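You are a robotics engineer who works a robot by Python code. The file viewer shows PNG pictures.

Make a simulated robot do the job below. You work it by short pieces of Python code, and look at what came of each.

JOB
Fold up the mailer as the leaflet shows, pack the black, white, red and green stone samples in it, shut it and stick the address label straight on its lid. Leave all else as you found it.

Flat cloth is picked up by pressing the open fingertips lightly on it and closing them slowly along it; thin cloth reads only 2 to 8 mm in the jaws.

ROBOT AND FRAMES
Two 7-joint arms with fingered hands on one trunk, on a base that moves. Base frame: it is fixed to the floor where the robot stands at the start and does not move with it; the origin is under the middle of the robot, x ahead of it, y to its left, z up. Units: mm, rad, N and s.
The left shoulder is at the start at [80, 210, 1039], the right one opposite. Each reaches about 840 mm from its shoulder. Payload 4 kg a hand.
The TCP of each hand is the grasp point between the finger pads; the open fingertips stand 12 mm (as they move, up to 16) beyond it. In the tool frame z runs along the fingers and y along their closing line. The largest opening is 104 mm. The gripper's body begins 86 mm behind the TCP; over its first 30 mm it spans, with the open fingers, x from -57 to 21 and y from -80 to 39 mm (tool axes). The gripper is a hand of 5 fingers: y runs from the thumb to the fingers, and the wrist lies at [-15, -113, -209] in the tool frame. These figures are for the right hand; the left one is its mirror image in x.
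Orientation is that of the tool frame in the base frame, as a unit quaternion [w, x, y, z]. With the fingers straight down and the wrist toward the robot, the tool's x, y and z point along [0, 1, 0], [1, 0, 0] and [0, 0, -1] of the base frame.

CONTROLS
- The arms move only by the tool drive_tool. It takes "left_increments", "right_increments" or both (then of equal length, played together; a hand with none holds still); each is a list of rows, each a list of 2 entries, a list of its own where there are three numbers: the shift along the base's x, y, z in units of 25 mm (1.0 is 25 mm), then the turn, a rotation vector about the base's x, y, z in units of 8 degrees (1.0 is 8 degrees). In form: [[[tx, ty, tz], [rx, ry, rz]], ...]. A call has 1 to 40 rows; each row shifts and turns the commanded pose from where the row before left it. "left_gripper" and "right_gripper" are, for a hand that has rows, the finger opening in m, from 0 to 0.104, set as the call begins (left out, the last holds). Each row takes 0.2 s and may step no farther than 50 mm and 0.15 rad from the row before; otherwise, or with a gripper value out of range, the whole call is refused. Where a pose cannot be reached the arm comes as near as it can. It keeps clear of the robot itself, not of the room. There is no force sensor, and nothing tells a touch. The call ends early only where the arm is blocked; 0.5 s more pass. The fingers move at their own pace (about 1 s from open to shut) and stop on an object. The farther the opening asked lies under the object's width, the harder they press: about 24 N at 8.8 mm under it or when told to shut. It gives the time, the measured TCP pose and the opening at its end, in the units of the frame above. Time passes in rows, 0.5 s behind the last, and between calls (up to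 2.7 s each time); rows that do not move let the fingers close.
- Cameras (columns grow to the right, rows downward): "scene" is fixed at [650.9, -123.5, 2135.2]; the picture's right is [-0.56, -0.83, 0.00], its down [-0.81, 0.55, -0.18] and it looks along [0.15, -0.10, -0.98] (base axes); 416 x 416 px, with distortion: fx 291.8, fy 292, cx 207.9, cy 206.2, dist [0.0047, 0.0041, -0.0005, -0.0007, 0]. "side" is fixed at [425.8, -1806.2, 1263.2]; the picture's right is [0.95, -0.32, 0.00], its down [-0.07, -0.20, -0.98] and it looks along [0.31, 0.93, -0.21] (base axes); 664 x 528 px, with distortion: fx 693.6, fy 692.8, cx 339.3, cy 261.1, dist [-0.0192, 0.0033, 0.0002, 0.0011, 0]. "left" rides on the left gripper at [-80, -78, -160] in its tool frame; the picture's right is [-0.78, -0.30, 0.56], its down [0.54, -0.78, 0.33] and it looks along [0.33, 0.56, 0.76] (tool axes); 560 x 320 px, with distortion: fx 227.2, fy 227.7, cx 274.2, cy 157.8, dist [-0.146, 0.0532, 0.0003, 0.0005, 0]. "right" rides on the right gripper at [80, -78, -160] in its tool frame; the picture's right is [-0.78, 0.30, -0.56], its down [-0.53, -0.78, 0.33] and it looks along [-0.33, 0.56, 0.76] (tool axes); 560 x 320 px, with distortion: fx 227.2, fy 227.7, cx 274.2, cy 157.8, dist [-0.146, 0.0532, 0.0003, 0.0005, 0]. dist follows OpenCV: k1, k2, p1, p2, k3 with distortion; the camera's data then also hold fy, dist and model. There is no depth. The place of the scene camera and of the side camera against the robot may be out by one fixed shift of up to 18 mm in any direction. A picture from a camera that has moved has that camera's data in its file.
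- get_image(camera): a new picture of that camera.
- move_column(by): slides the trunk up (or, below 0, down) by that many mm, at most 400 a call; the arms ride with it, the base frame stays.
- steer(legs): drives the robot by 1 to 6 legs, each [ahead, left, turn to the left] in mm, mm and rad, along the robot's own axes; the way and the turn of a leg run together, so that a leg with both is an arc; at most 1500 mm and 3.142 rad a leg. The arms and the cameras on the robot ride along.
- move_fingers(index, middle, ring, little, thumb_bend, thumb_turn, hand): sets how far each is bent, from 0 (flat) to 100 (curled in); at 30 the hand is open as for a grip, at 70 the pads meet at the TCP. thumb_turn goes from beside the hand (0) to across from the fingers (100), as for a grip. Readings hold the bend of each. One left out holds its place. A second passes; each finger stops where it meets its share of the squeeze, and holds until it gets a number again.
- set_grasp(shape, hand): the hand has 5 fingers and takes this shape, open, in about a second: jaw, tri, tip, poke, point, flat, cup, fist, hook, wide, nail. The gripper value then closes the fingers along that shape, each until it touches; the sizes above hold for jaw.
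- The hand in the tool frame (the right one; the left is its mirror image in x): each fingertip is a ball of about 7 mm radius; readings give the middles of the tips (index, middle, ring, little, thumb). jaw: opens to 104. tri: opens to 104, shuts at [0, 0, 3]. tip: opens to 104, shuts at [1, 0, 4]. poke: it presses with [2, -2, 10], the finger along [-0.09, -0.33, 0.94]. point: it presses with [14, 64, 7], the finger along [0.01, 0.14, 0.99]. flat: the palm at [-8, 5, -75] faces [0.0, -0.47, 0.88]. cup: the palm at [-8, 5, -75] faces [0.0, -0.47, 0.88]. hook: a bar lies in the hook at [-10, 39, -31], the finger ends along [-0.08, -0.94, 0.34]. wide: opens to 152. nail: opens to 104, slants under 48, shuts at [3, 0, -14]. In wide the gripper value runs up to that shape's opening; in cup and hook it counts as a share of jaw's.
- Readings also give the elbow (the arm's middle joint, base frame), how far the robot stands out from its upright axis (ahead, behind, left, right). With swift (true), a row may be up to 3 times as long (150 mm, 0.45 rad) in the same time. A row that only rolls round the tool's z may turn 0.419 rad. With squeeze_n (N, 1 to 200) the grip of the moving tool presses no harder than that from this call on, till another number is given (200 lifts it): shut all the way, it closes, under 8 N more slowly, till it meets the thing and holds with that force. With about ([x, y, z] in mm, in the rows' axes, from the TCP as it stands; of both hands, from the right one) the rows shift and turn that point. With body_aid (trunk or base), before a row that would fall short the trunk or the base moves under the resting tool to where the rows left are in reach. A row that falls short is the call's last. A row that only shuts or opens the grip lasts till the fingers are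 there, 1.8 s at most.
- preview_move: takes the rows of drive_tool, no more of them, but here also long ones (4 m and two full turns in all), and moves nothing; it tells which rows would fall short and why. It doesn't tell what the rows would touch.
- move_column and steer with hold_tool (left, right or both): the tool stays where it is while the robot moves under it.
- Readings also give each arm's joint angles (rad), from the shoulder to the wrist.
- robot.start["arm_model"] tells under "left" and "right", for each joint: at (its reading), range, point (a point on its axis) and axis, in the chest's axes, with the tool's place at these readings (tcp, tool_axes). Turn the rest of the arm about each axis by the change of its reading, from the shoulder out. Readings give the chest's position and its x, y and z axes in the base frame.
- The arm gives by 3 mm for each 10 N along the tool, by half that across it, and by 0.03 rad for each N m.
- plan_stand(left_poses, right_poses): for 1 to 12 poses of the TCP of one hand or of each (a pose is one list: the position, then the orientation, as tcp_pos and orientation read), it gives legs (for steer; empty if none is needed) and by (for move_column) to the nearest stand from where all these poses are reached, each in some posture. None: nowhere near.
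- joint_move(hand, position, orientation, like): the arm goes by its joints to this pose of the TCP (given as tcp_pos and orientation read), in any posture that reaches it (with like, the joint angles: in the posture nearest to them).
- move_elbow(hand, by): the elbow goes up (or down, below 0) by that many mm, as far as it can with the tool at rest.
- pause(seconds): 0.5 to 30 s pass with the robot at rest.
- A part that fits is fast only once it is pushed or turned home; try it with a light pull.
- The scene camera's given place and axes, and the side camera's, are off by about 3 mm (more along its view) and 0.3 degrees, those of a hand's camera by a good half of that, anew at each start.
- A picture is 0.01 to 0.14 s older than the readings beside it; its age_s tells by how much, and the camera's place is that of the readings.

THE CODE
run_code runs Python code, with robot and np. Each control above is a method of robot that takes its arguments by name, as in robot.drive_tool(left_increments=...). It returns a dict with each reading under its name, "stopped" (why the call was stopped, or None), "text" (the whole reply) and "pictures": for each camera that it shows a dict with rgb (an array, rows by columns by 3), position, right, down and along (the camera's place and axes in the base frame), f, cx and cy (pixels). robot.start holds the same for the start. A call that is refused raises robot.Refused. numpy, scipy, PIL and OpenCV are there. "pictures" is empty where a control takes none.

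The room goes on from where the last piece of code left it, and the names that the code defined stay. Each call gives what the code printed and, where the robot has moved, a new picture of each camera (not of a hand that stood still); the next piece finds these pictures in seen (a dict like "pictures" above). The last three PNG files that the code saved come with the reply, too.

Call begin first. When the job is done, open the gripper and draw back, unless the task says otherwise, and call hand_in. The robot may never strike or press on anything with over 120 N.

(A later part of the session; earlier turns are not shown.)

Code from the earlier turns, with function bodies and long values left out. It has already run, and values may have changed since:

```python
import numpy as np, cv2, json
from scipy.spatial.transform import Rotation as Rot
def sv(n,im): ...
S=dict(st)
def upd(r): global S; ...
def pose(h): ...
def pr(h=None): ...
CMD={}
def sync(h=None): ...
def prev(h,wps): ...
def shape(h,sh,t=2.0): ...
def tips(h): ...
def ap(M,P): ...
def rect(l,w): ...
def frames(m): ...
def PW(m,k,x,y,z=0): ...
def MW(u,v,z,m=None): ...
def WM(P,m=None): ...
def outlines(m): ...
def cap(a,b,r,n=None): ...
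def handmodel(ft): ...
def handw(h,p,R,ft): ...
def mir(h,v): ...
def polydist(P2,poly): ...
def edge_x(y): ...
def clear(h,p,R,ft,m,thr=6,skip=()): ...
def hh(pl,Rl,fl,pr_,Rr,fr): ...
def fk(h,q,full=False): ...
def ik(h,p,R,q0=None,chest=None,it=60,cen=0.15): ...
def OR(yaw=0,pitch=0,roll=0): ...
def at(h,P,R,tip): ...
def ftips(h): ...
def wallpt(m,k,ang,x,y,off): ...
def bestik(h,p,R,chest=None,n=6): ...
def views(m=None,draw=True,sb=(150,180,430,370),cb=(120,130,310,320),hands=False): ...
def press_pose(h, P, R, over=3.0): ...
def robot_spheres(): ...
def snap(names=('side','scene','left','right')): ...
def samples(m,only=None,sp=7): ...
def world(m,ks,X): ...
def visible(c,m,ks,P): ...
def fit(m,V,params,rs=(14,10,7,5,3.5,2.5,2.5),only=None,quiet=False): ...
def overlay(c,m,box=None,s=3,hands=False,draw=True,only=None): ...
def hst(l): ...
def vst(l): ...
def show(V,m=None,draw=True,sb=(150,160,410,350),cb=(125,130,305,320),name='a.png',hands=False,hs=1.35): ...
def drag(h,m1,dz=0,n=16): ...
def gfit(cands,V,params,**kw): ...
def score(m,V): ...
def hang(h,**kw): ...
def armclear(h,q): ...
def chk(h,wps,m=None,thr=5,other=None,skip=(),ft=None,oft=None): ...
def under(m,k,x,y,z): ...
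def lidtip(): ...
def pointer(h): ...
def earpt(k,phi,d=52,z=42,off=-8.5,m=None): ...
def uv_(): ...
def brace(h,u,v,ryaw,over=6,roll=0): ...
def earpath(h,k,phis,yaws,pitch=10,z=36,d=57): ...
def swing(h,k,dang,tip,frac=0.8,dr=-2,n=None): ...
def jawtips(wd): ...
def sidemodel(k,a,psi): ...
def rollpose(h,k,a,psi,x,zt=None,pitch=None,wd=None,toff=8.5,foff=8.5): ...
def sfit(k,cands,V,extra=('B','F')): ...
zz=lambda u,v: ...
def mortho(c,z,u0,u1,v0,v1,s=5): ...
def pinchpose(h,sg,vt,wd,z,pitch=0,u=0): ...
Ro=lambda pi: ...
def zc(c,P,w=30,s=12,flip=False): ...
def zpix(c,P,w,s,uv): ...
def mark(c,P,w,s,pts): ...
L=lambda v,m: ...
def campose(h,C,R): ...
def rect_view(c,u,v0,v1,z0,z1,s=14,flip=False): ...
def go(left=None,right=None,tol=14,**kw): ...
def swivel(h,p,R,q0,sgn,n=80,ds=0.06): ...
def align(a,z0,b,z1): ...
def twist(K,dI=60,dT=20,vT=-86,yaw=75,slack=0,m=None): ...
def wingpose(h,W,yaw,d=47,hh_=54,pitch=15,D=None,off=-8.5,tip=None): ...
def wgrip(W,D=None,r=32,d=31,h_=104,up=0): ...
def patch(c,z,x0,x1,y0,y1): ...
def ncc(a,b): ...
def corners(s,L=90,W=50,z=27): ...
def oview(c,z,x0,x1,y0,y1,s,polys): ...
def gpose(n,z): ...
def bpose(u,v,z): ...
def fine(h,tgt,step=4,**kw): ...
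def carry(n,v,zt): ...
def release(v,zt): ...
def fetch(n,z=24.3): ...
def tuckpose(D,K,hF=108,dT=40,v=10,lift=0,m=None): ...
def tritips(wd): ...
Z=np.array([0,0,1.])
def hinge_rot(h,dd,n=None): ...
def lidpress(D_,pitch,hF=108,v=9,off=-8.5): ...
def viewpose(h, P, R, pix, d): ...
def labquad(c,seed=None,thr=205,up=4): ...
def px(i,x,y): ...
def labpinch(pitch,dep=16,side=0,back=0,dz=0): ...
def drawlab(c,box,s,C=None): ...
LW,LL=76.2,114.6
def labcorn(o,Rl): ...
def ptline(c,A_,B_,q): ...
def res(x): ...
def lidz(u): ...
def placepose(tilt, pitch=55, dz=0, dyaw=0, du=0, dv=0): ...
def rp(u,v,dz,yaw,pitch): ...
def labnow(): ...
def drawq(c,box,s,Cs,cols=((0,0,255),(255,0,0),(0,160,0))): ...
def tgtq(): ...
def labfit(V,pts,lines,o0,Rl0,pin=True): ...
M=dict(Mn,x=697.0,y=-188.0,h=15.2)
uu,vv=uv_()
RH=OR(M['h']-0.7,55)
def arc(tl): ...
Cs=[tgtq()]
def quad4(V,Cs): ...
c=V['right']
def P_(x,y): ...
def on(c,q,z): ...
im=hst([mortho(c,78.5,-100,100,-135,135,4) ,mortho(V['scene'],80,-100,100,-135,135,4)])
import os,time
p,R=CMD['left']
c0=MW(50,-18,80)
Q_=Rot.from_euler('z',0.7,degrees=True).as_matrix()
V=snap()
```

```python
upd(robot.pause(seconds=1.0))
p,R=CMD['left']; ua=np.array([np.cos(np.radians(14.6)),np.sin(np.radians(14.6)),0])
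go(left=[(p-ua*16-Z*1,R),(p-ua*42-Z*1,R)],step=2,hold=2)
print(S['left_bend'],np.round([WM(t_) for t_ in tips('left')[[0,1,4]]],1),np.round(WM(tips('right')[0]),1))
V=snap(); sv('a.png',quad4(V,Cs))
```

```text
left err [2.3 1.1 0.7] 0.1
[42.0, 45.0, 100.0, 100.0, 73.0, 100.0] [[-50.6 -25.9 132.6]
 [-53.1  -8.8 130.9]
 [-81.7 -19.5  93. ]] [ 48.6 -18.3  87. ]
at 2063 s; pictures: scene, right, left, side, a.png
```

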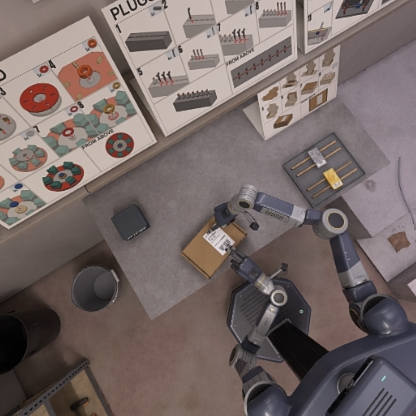

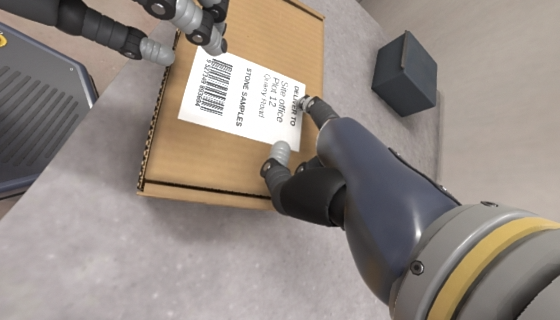

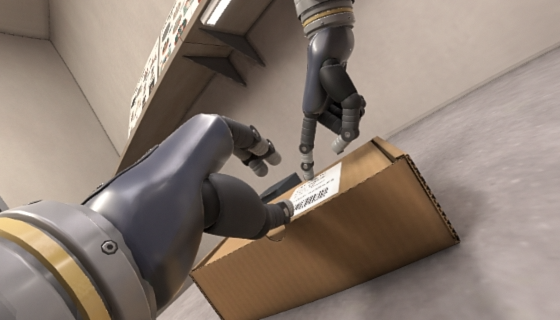

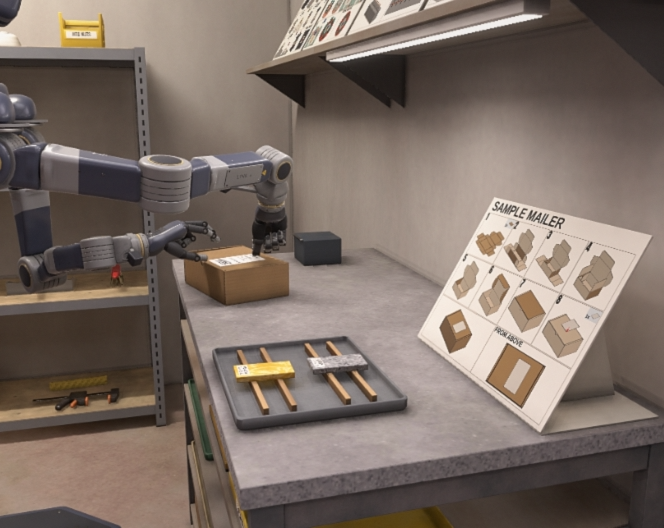

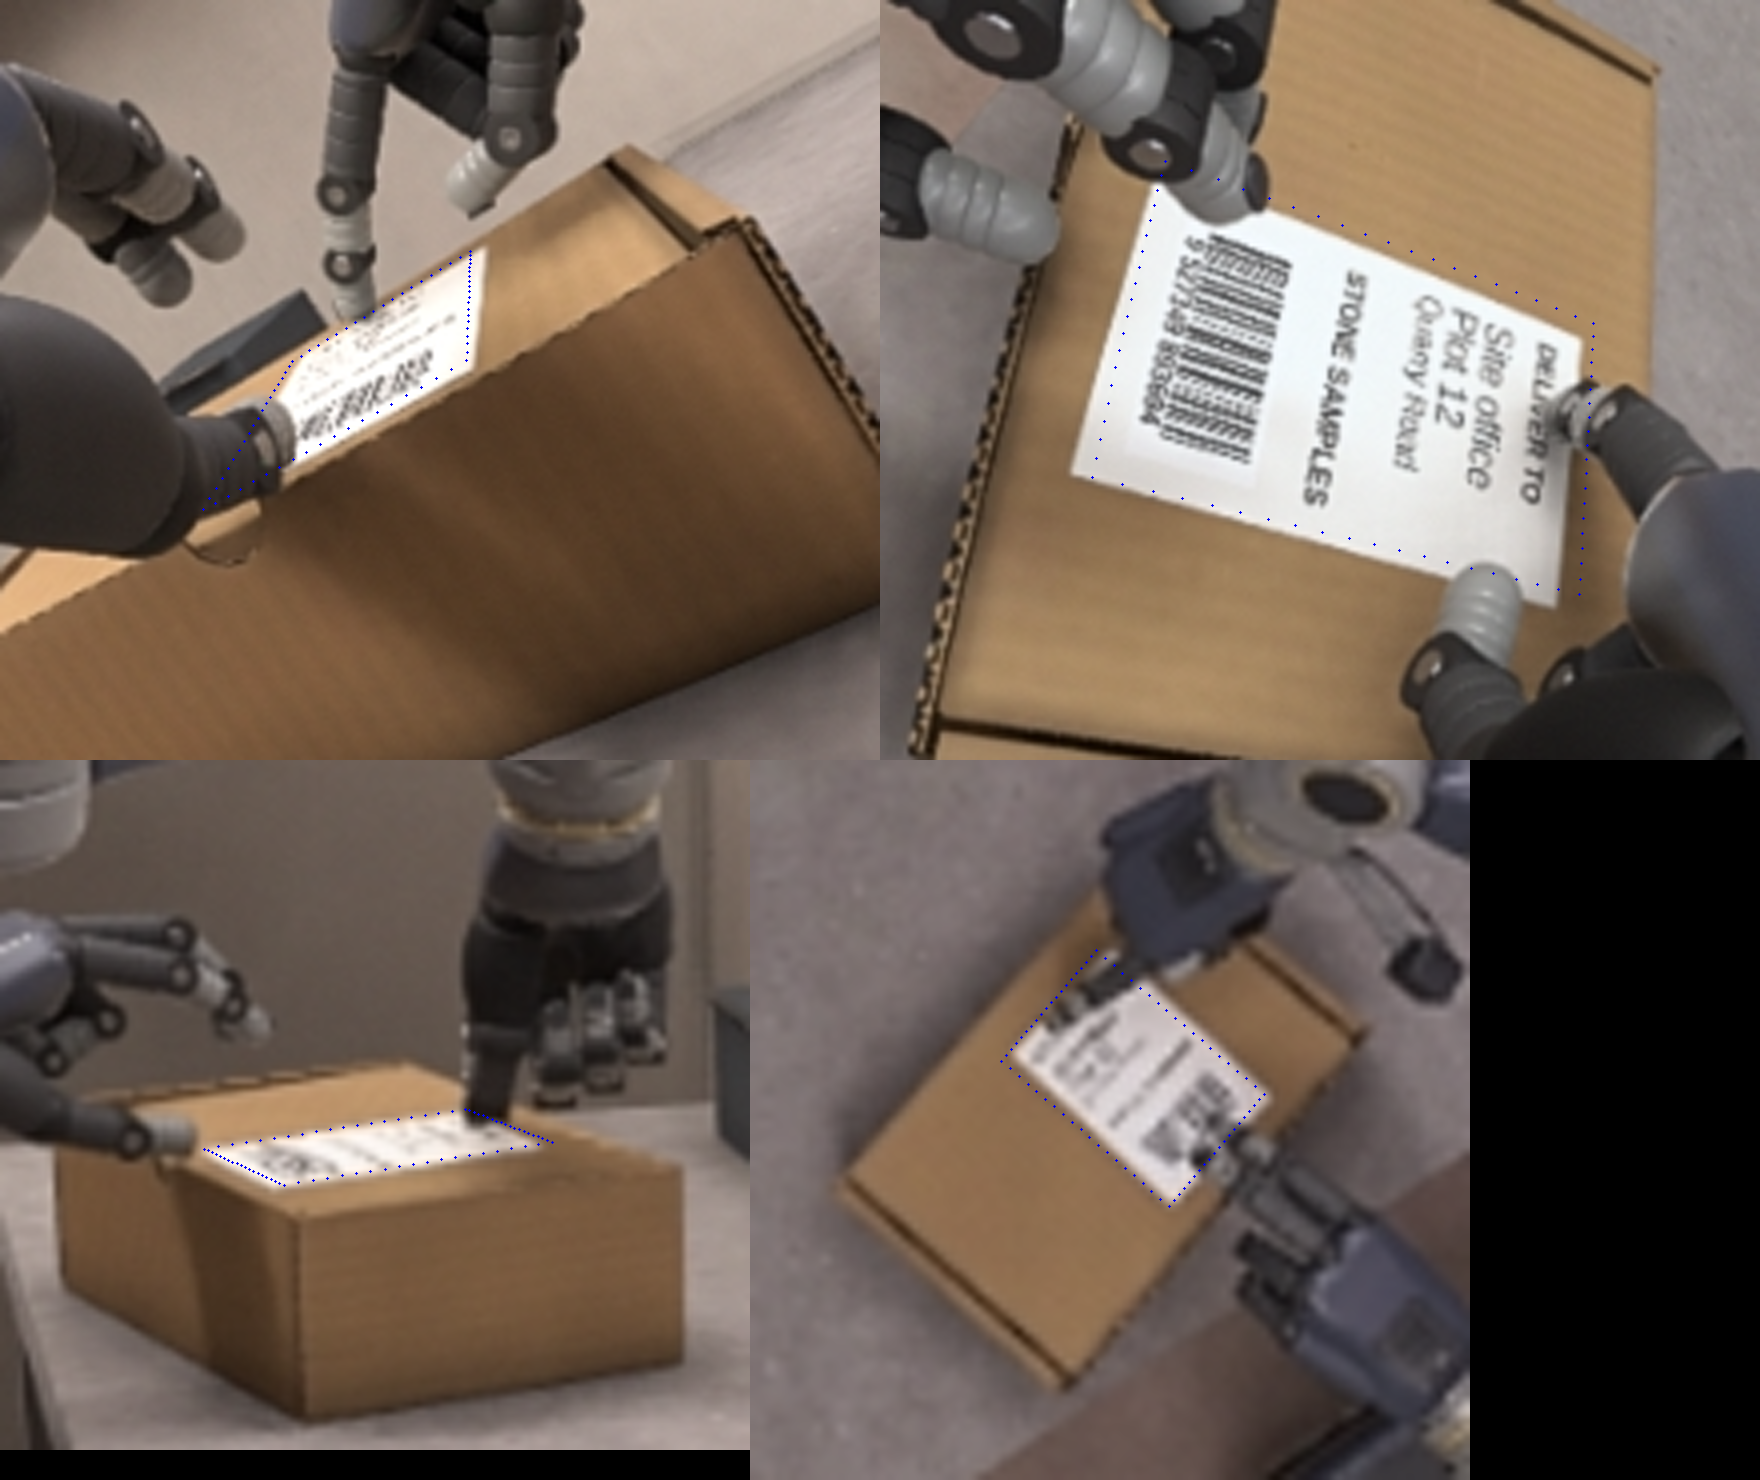

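```python
p,R=CMD['left']
wl=[(p-ua*15+Z*40,R),(p+Z*90+vv*40,OR(M['h']-15,35)),(np.array([640,-70,1080.]),OR(-45,10))]
print(prev('left',wl)[:200]); chk('left',wl,M,thr=15)
```

```text
every row is in reach
left fingertips at the last pose, as now bent (base frame): [[667.0, -105.0, 1083.0], [677.0, -90.0, 1083.0], [648.0, -41.0, 1144.0], [654.0, -32.0, 1149.0], [636.0, -65.0, 1076.
0 [ 609. -233.  990.] ik 0.0 0.59 arm 206 hh 88 {}
1 [ 613. -191. 1040.] ik 0.0 0.32 arm 216 hh 101 {}
2 [ 640.  -70. 1080.] ik 0.0 0.28 arm 180 hh 157 {}
at 2063 s; pictures: scene, side
```

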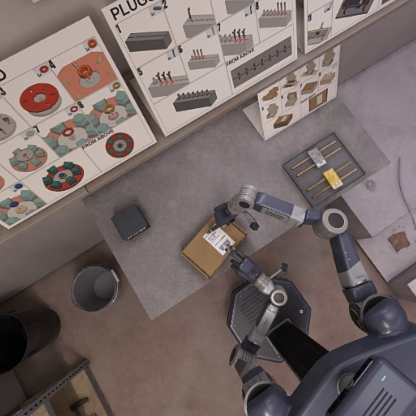

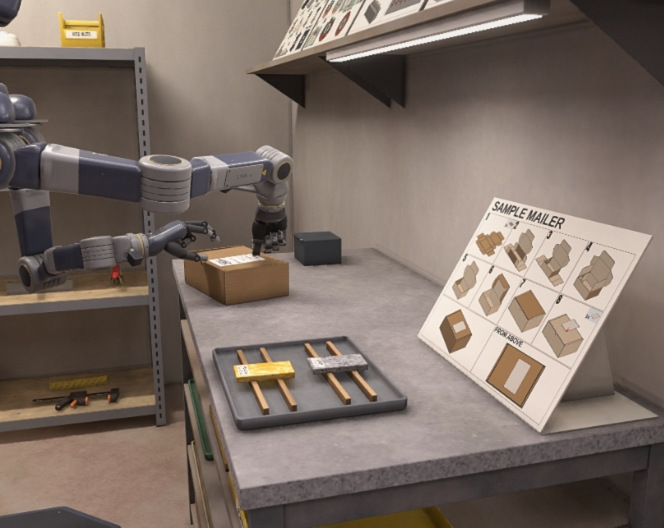

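```python
go(left=wl[:1],step=8); go(left=wl[1:],step=15,astep=5,hold=3)
V=snap(); Mn=gfit([M],V,['x','y','h','D']); M=Mn; uu,vv=uv_()
def rz(im,f): return cv2.resize(np.array(im),None,fx=f,fy=f,interpolation=cv2.INTER_AREA)
sv('e.png',vst([hst([mortho(V['right'],77.5,-100,100,-135,135,3),mortho(V['left'],77.5,-100,100,-135,135,3)]),mortho(V['scene'],79,-100,100,-135,135,3)]))
pr()
```

```text
best 0.873 {'x': 696.4, 'y': -186.8, 'h': 14.5, 'D': 91.8}
Traceback (most recent call last):
  File "code223", line 4, in <module>
    sv('e.png',vst([hst([mortho(V['right'],77.5,-100,100,-135,135,3),mortho(V['left'],77.5,-100,100,-135,135,3)]),mortho(V['scene'],79,-100,100,-135,135,3)]))
                         ~~~~~~^^^^^^^^^^^^^^^^^^^^^^^^^^^^^^^^^^^^^
  File "code72", line 8, in mortho
    P=MW(0,0,z)+np.c_[U.ravel(),W.ravel(),np.zeros(U.size)]@rz(M['h']).T
      ~~^^^^^^^
TypeError: rz() missing 1 required positional argument: 'f'
at 2069 s; pictures: scene, left, side
```

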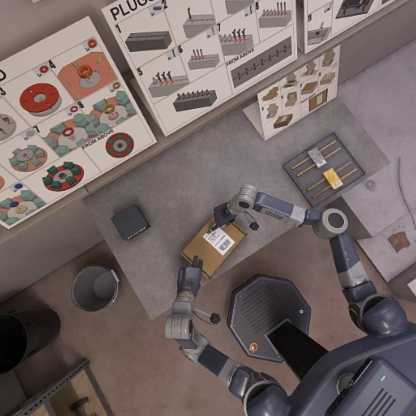

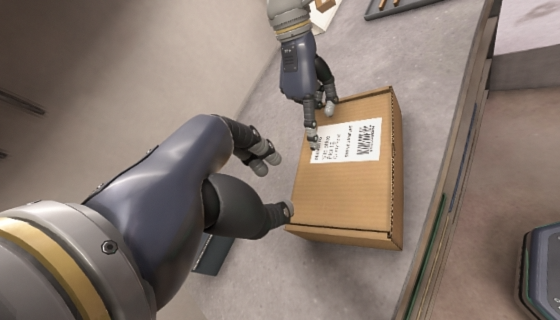

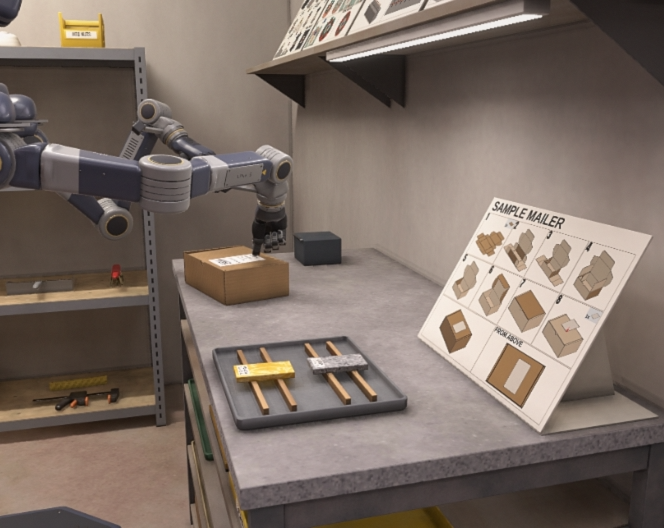

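```python
def rz(a): return Rot.from_euler('z',a,degrees=True).as_matrix()
Mo=dict(M,x=697.0,y=-188.0,h=15.2)
print(MW(-LL/2,-22+LW/2,lidz(-LL/2),Mo)-Cs[0][0], np.abs(OR(15.2-0.7,55)-RH).max())
sv('e.png',vst([hst([mortho(V['right'],77.5,-100,100,-135,135,3),mortho(V['left'],77.5,-100,100,-135,135,3)]),mortho(V['scene'],79,-100,100,-135,135,3)]))
pr()
```

```text
[0. 0. 0.] 0.0
left tcp [ 641.1  -69.6 1080.5] z [0.12, -0.13, -0.98] y [0.7, -0.69, 0.18] w 35.1 elb [422.6, 88.5, 996.4] q [0.56, 0.93, -0.36, 1.84, 1.04, -1.87, -0.26]
right tcp [ 748.3 -291.1  933.4] z [-0.03, -0.21, -0.98] y [0.11, 0.97, -0.21] w 48.7 elb [514.4, -546.7, 1148.7] q [0.23, 1.44, -1.4, 0.83, 1.7, -1.33, -0.9]
t 2069.4
at 2069 s; pictures: e.png
```

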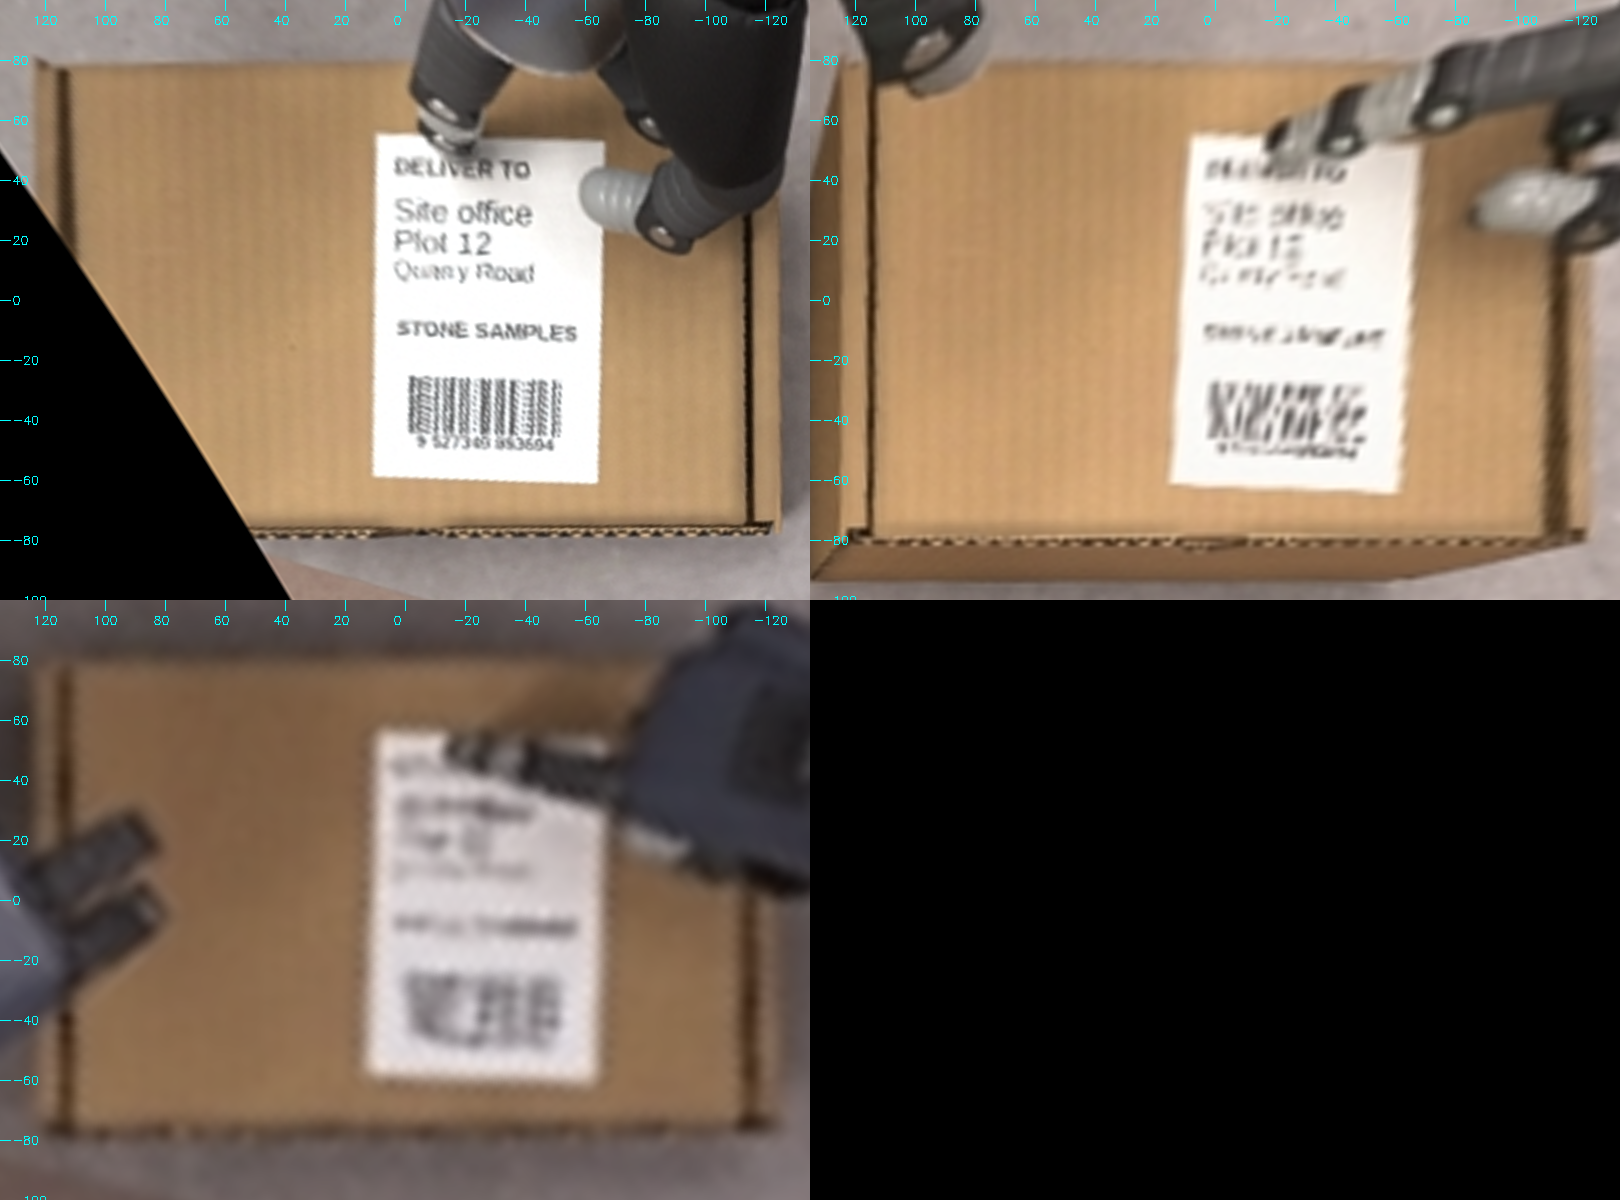

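```python
def labpose(c,z=77.5,s=4):
    # label pose on the lid from one picture, by its edges
    im=np.array(mortho(c,z,-100,100,-135,135,s)).astype(float); g=im.min(2); g=cv2.GaussianBlur(g,(0,0),1.5)
    from scipy.ndimage import map_coordinates
    def val(u,v): return map_coordinates(g,[(100-u)*s,(135-v)*s],order=1)
    def edge(P0s,d):
        out=[]
        for P in P0s:
            t=np.arange(-9,9,.1); x=val(P[0]+d[0]*t,P[1]+d[1]*t); j=np.argmin(np.gradient(x)); out.append(np.array(P)+np.array(d)*t[j])
        return np.array(out)
    Lf=edge([(u,12) for u in np.linspace(-52,40,15)],(0,1)); Rt=edge([(u,-65) for u in np.linspace(-52,10,12)],(0,-1)); Nr=edge([(-62,v) for v in np.linspace(-58,5,12)],(-1,0))
    a=np.polyfit(Lf[:,0],Lf[:,1],1); b=np.polyfit(Rt[:,0],Rt[:,1],1); n=np.polyfit(Nr[:,1],Nr[:,0],1)
    return np.round([np.degrees(a[0]),np.degrees(b[0]),-np.degrees(n[0]),(a[1]+b[1])/2,np.polyval(n,-27)+LL/2],2)
print('before',labpose(V['left']),labpose(V['scene'],79),np.round(WM(tips('right')[0]),1))
p,R=CMD['right']; go(right=[(p+vv*3.5+uu*1,R)],step=0.7,hold=3)
V=snap(); print('after',labpose(V['left']),labpose(V['scene'],79),np.round(WM(tips('right')[0]),1))
sv('e.png',hst([mortho(V['right'],77.5,-100,100,-135,135,3),mortho(V['left'],77.5,-100,100,-135,135,3)]))
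```

```text
before [ -3.   -3.6  -2.  -26.8  -5.6] [ -2.1  -2.   -0.8 -27.   -2.2] [ 49.2 -20.1  84. ]
after [ -3.1  -3.4  -2.  -26.8  -5.6] [ -2.   -1.8  -1.1 -27.   -2.3] [ 48.9 -16.2  87.1]
at 2072 s; pictures: scene, side, e.png
```

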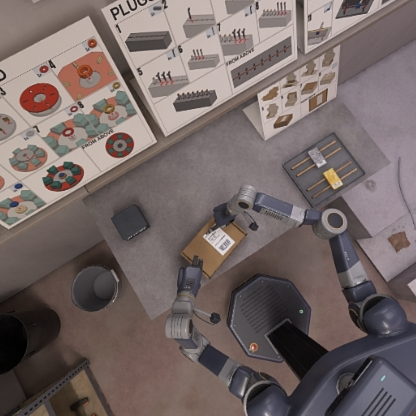

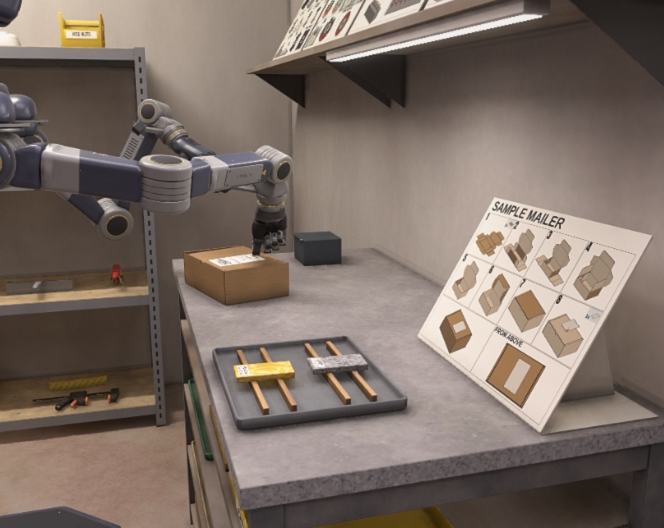

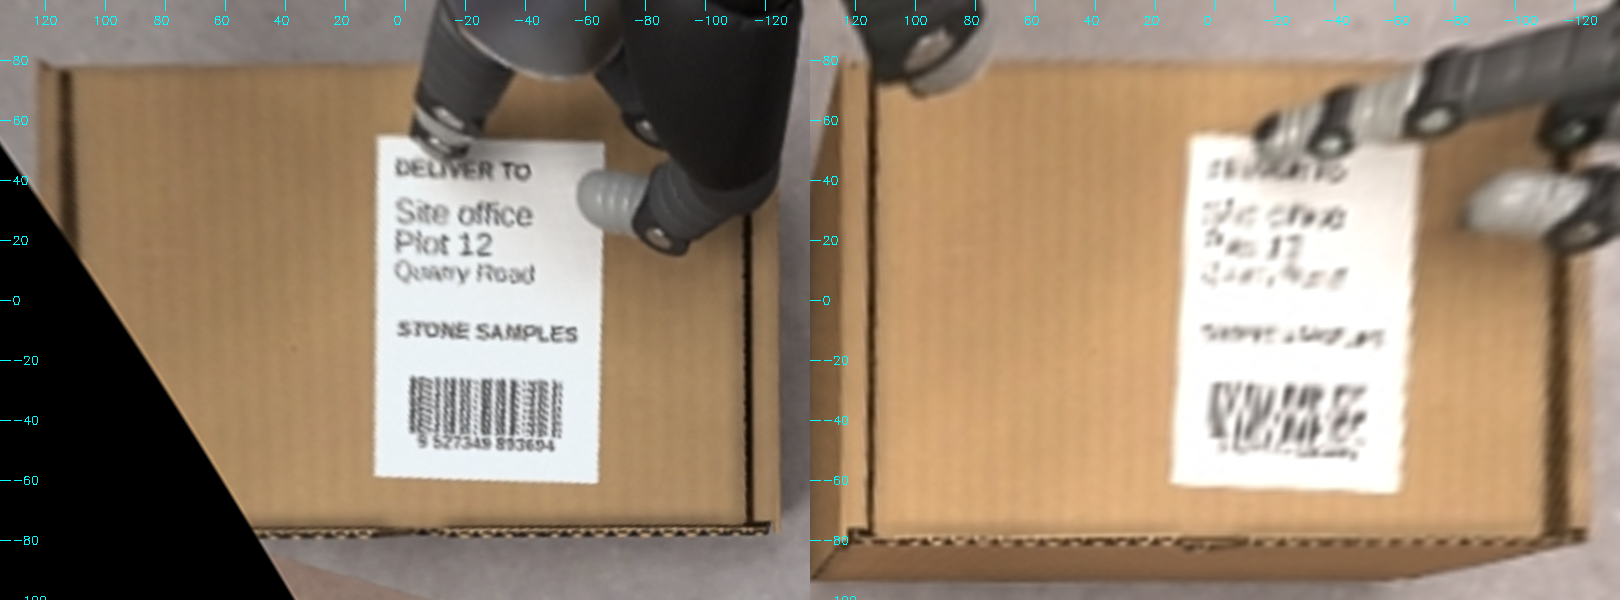

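```python
p,R=CMD['right']; go(right=[(p+Z*60,R)],step=8)
shape('right','tri',3.0); 
upd(robot.drive_tool(right_increments=[[[0,0,0],[0,0,0]]]*8,right_gripper=0.048,squeeze_n=30)); upd(robot.move_fingers(hand='right',thumb_bend=28)); upd(robot.pause(seconds=1.0)); sync('right')
print(np.round(ftips('right'),1)); FTP=ftips('right')[:2].mean(0)
def pp_(u,v,dz): return at('right',MW(u,v,lidz(u)+7+dz),OR(M['h']+45,-10),FTP)
pts=[(-3,-27),(38,-27),(38,-50),(-3,-50),(-44,-50),(-44,-27),(-44,-4),(-3,-4),(38,-4)]
w=[pp_(-3,-27,50)]+[pp_(u,v,0) for u,v in pts]
print(prev('right',w)[:200]); chk('right',w,M,thr=6)
```

```text
right err [0.2 1.6 0.8] 0.1
[[  8.6  30.    4.2]
 [ -8.8  30.9   4.5]
 [-25.3  -7.4 -54.7]
 [-36.5  -7.3 -61.8]
 [ -5.2 -60.    0.7]]
every row is in reach
right fingertips at the last pose, as now bent (base frame): [[727.0, -177.0, 937.0], [742.0, -186.0, 937.0], [742.0, -217.0, 1002.0], [751.0, -223.0, 1009.0], [693.0, -260.0, 95
0 [ 685. -239.  995.] ik 0.0 0.67 arm 226 hh 80 {}
1 [ 685. -239.  945.] ik 0.0 0.77 arm 194 hh 98 {'D:index': 0.9, 'D:middle': 0.1}
2 [ 725. -229.  946.] ik 0.0 0.76 arm 202 hh 102 {'D:index': 0.9, 'D:middle': 0.1}
3 [ 731. -251.  946.] ik 0.0 0.74 arm 194 hh 122 {'D:index': 0.9, 'D:middle': 0.1}
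4 [ 691. -261.  945.] ik 0.0 0.72 arm 179 hh 118 {'D:index': 0.9, 'D:middle': 0.1}
5 [ 651. -271.  944.] ik 0.0 0.71 arm 174 hh 122 {'D:index': 0.9, 'D:middle': 0.1}
6 [ 646. -249.  944.] ik 0.0 0.73 arm 178 hh 103 {'D:index': 0.9, 'D:middle': 0.1}
7 [ 640. -227.  944.] ik 0.0 0.74 arm 182 hh 85 {'D:index': 0.9, 'D:middle': 0.1}
8 [ 680. -217.  945.] ik 0.0 0.75 arm 191 hh 79 {'D:index': 0.9, 'D:middle': 0.1}
9 [ 719. -206.  946.] ik 0.0 0.75 arm 206 hh 83 {'D:index': 0.9, 'D:middle': 0.1}
at 2083 s; pictures: scene, right, side
```

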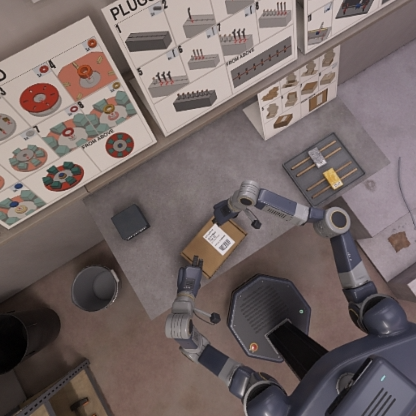

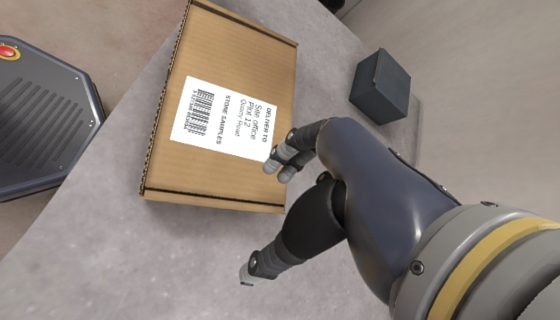

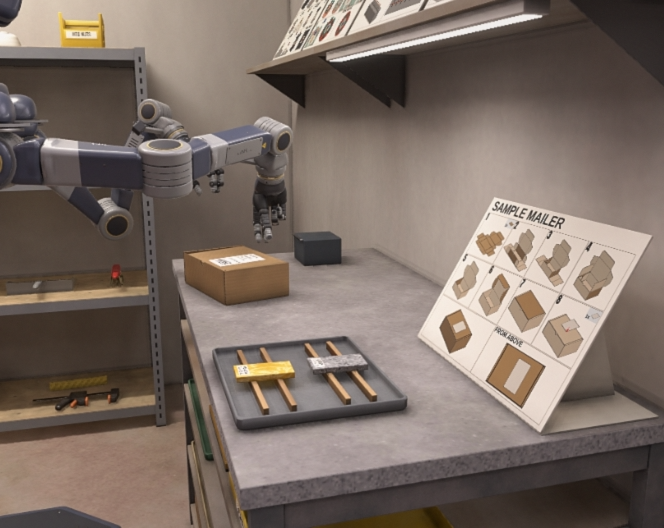

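```python
go(right=[pp_(-3,-27,50)],step=12,astep=5)
print(fine('right',pp_(-3,-27,8),step=8))
for dz in (2,-1,-3,-5):
    go(right=[pp_(-3,-27,dz)],step=2,hold=2)
    print(dz,np.round(pose('right')[0]-CMD['right'][0],1),np.round([WM(t_) for t_ in tips('right')[:2]],1).tolist())
V=snap(); Mn=gfit([M],V,['x','y','h','D']); show(V,Mn,draw=False)
```

```text
right err [ 0.1 -2.  -0.7] 0.4
[0.6 1.1 0.7]
2 [0.4 0.1 0.6] [[-8.9, -21.1, 87.3], [3.9, -32.9, 86.9]]
right err [0.7 2.  2.5] 0.3
-1 [0.7 2.  2.5] [[-8.2, -19.4, 86.1], [4.7, -31.1, 85.7]]
right err [0.7 2.2 4.1] 0.6
-3 [0.7 2.2 4.1] [[-8.2, -18.8, 85.9], [4.3, -31.9, 85.7]]
right err [0.1 1.6 4.9] 0.6
-5 [0.1 1.6 4.9] [[-8.9, -19.1, 84.9], [3.6, -32.2, 84.6]]
best 0.891 {'x': 697.8, 'y': -186.2, 'h': 15.0, 'D': 91.9}
at 2091 s; pictures: scene, right, side, a.png
```

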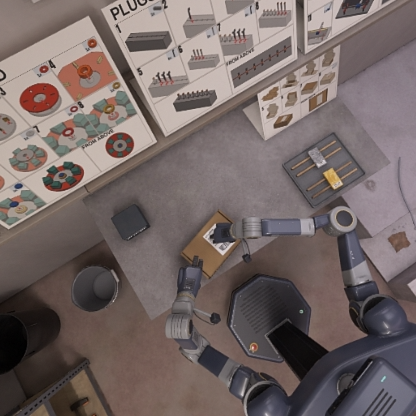

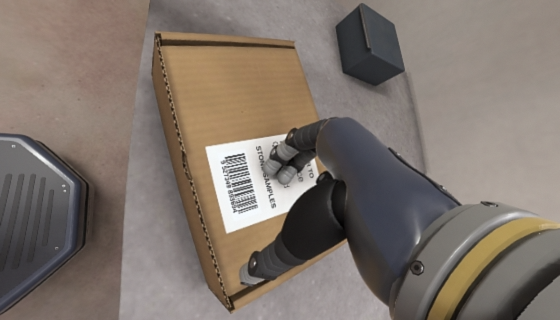

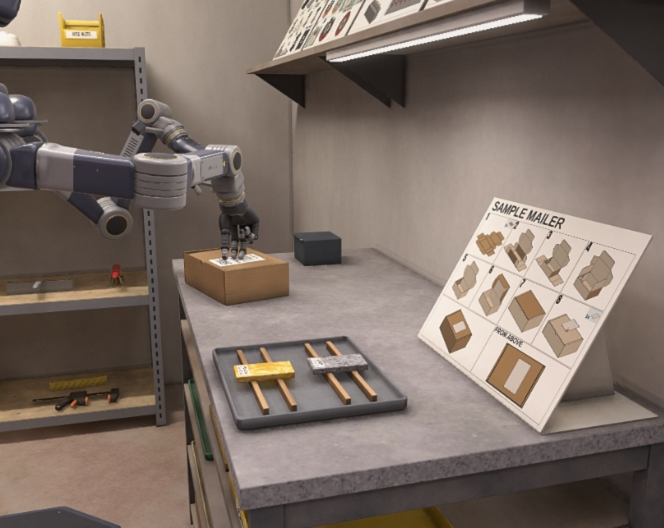

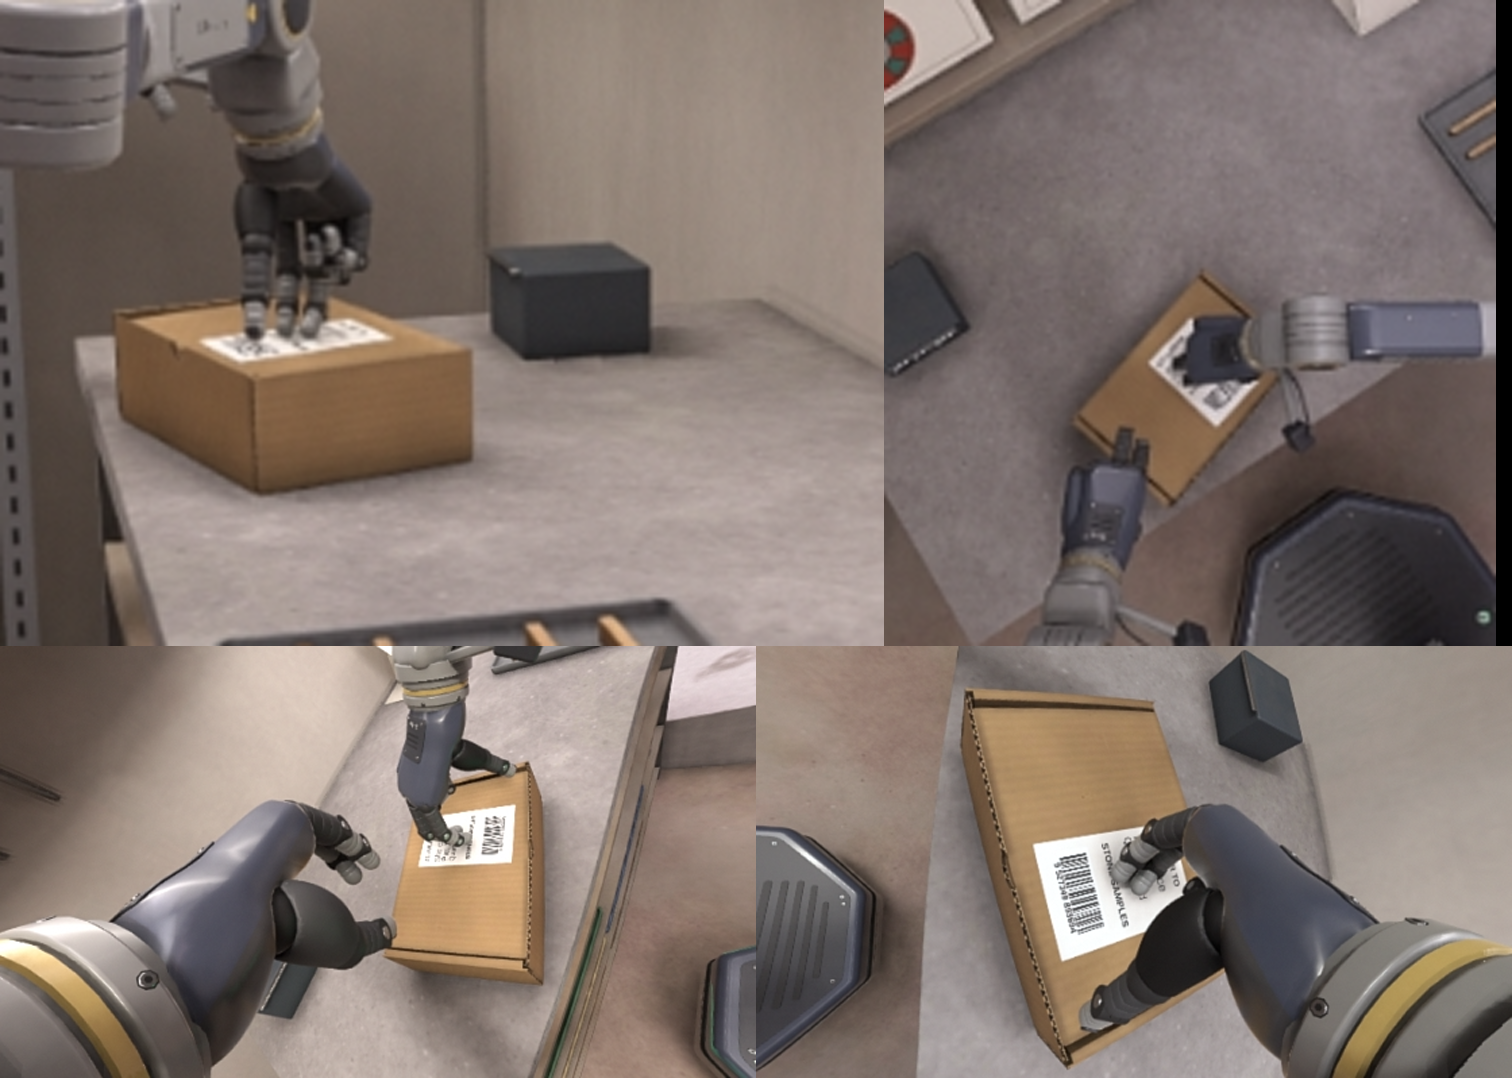

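```python
go(right=[pp_(-3,-27,12)],step=6)
for u,v in pts[1:]:
    go(right=[pp_(u,v,12)],step=14)
    go(right=[pp_(u,v,3)],step=5); go(right=[pp_(u,v,-3)],step=2,hold=3)
    print((u,v),np.round(pose('right')[0]-CMD['right'][0],1),np.round([WM(t_) for t_ in tips('right')[:2]]).tolist())
    go(right=[pp_(u,v,12)],step=8)
go(right=[pp_(20,-60,110)],step=15,hold=2)
V=snap(); Mn=gfit([M],V,['x','y','h','D']); show(V,Mn,draw=False)
print(labpose(V['left']),labpose(V['scene'],79))
```

```text
right err [-0.9  0.9  0.8] 0.4
right err [ 0.3 -0.3  2.5] 0.3
right err [1.  1.3 3.7] 0.4
(38, -27) [1.  1.3 3.7] [[33.0, -20.0, 88.0], [45.0, -32.0, 87.0]]
right err [-0.5 -0.8  1.8] 0.1
right err [1.7 0.3 1. ] 0.4
right err [0.4 0.6 3.6] 0.4
(38, -50) [0.4 0.6 3.6] [[33.0, -43.0, 87.0], [45.0, -56.0, 87.0]]
right err [-1.   1.7  0.6] 0.3
right err [0.7 0.7 1.7] 0.3
right err [-0.1  1.2  2. ] 0.4
(-3, -50) [-0.1  1.2  2. ] [[-9.0, -42.0, 84.0], [4.0, -55.0, 84.0]]
right err [-0.2  1.5  0.2] 0.2
right err [1.4 0.7 1.5] 0.2
right err [0.9 1.9 3.9] 0.3
(-44, -50) [0.9 1.9 3.9] [[-49.0, -42.0, 85.0], [-36.0, -55.0, 85.0]]
right err [1.1 1.2 2.4] 0.3
right err [0.8 1.6 1. ] 0.3
right err [-0.8  2.4  3.2] 0.4
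(-44, -27) [-0.8  2.4  3.2] [[-50.0, -17.0, 85.0], [-38.0, -31.0, 84.0]]
right err [0.1 1.5 2.1] 0.3
(-44, -4) [0.1 1.5 2.1] [[-50.0, 5.0, 83.0], [-36.0, -9.0, 83.0]]
right err [-1.7  0.4 -0.1] 0.4
right err [0.2 2.5 3.6] 0.5
(-3, -4) [0.2 2.5 3.6] [[-8.0, 5.0, 86.0], [4.0, -9.0, 86.0]]
right err [-0.9  1.2  1.7] 0.4
right err [-0.4  1.3  1.2] 0.3
right err [-0.2  1.7  0.1] 0.4
right err [0.5 1.8 4.3] 0.4
(38, -4) [0.5 1.8 4.3] [[34.0, 3.0, 87.0], [46.0, -9.0, 86.0]]
right err [0.3 1.3 2.3] 0.1
best 0.911 {'x': 696.5, 'y': -185.8, 'h': 14.8, 'D': 91.8}
[ -3.1  -3.7  -2.1 -26.8  -5.6] [ -2.1  -2.   -0.9 -27.   -2.2]
at 2125 s; pictures: scene, right, side, a.png
```

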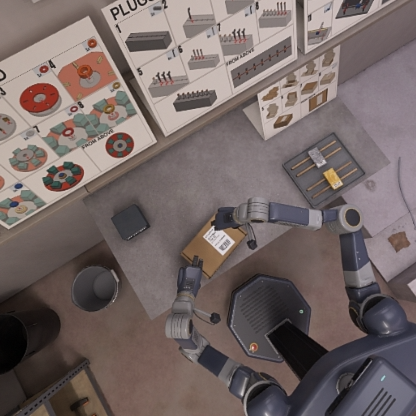

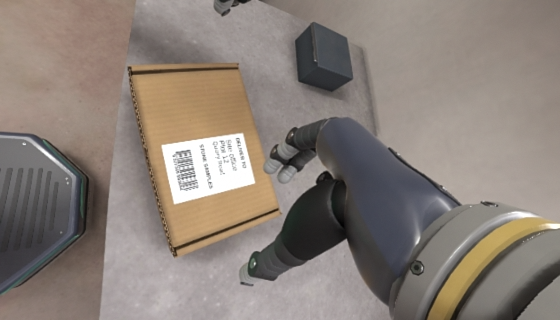

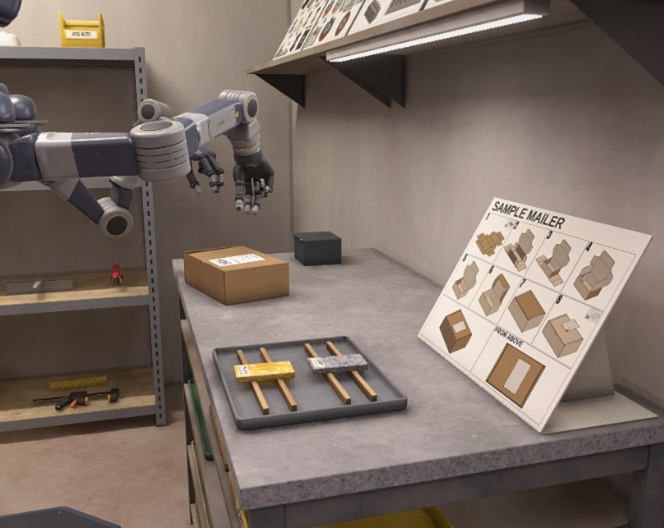

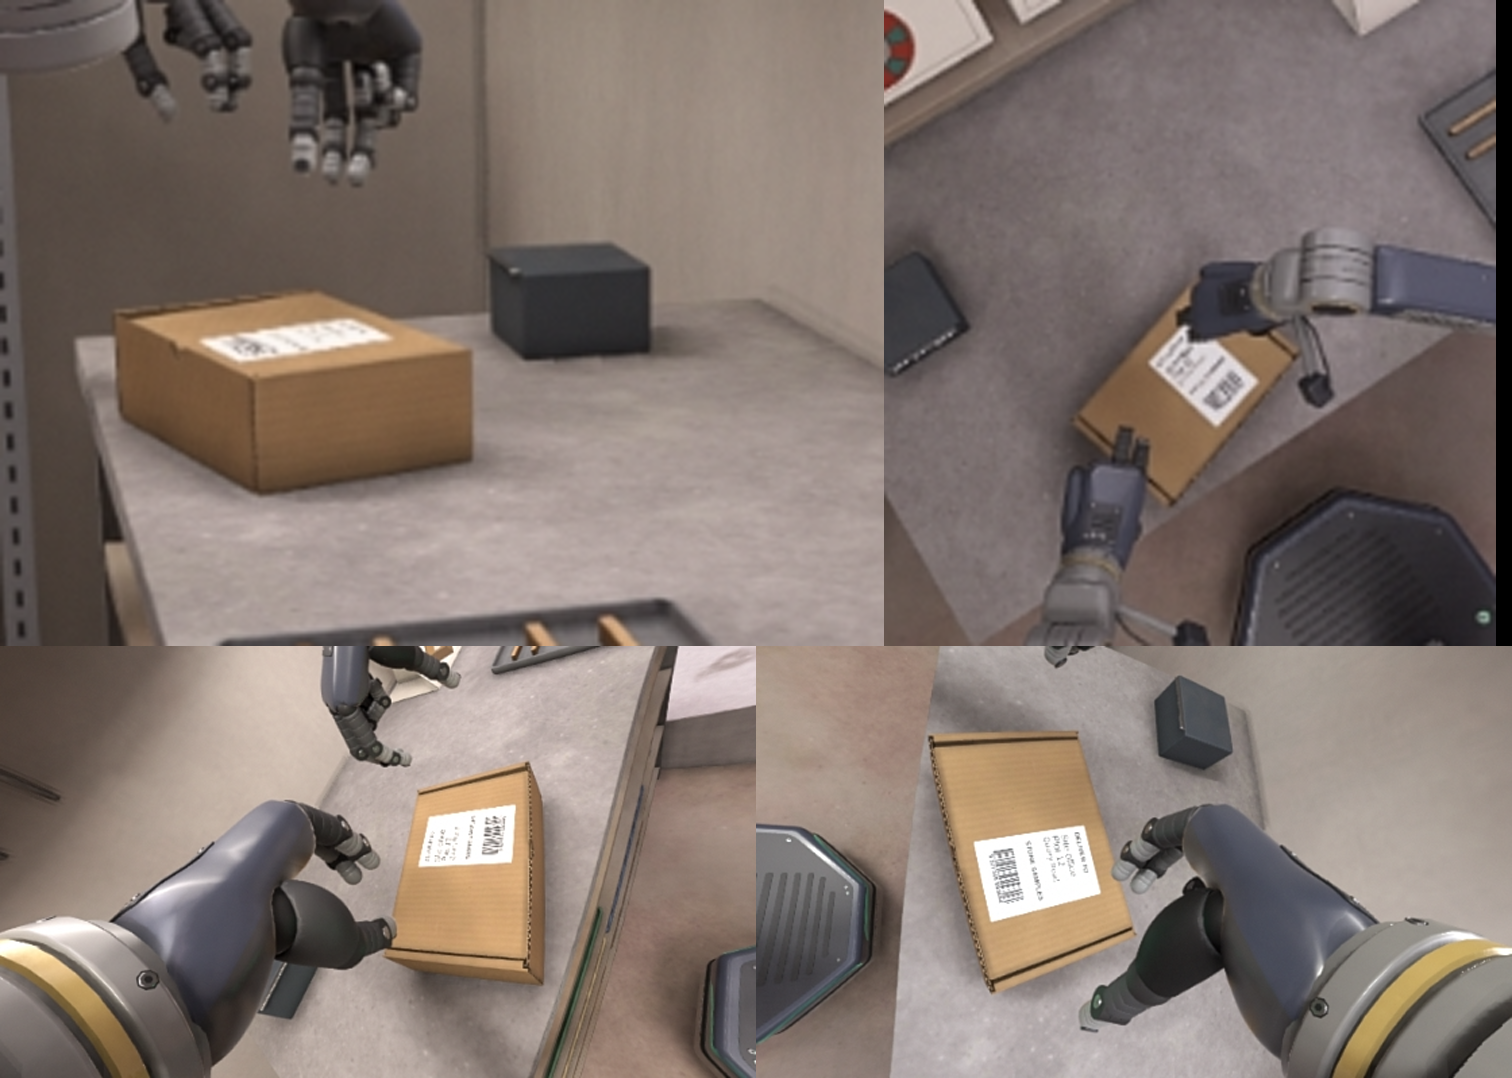

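```python
M=Mn; sv('e.png',mortho(V['right'],78,-100,100,-135,135,4)); print(labpose(V['right'],78))
wl=[(np.array([600,30,1130.]),OR(-35,15))]; wr=[(np.array([620,-440,1130.]),OR(45,10))]
print(prev('left',wl)[:40],prev('right',wr)[:40])
go(left=wl,step=20); go(right=wr,step=20)
upd(robot.set_grasp(shape='jaw',hand='left')); upd(robot.set_grasp(shape='jaw',hand='right')); upd(robot.pause(seconds=3))
z0=[[[0,0,0],[0,0,0]]]*6
upd(robot.drive_tool(left_increments=z0,right_increments=z0,left_gripper=0.104,right_gripper=0.104))
r=upd(robot.steer(legs=[[-120,0,0]])); print(r['stopped'],S['robot x, y, heading']); sync()
upd(robot.pause(seconds=30)); pr()
V=snap(); Mn=gfit([M],{k:V[k] for k in ('side','scene')},['x','y','h','D'])
P0s=robot.start['pictures']
up=lambda a,f: cv2.resize(np.ascontiguousarray(a),None,fx=f,fy=f,interpolation=cv2.INTER_CUBIC)
sv('a.png',vst([hst([up(P0s['scene']['rgb'][30:340,60:416],2.2),up(V['scene']['rgb'][30:340,60:416],2.2)]),hst([up(P0s['side']['rgb'][180:500,160:664],1.55),up(V['side']['rgb'][180:500,160:664],1.55)])]))
```

```text
[ -1.4  -2.   -2.  -26.3  -3.3]
every row is in reach
left fingertips at every row is in reach
right fingertips a
left err [ 2.   2.  -0.7] 0.3
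None [27.0, -249.7, -0.002]
left tcp [ 478.8   31.2 1129.5] z [0.21, -0.15, -0.97] y [0.79, -0.55, 0.26] w 103.3 elb [220.9, 196.2, 1038.9] q [1.08, 1.11, -0.53, 1.88, 1.43, -1.74, -0.15]
right tcp [ 498.9 -439.2 1131. ] z [0.13, 0.12, -0.98] y [0.7, 0.7, 0.17] w 102.9 elb [219.2, -737.1, 1167.4] q [1.14, 1.54, -1.02, 1.82, 1.74, -1.29, -0.07]
t 2167.2
best 0.881 {'x': 697.5, 'y': -189.0, 'h': 15.3, 'D': 91.7}
at 2167 s; pictures: scene, right, left, side, e.png, a.png
```

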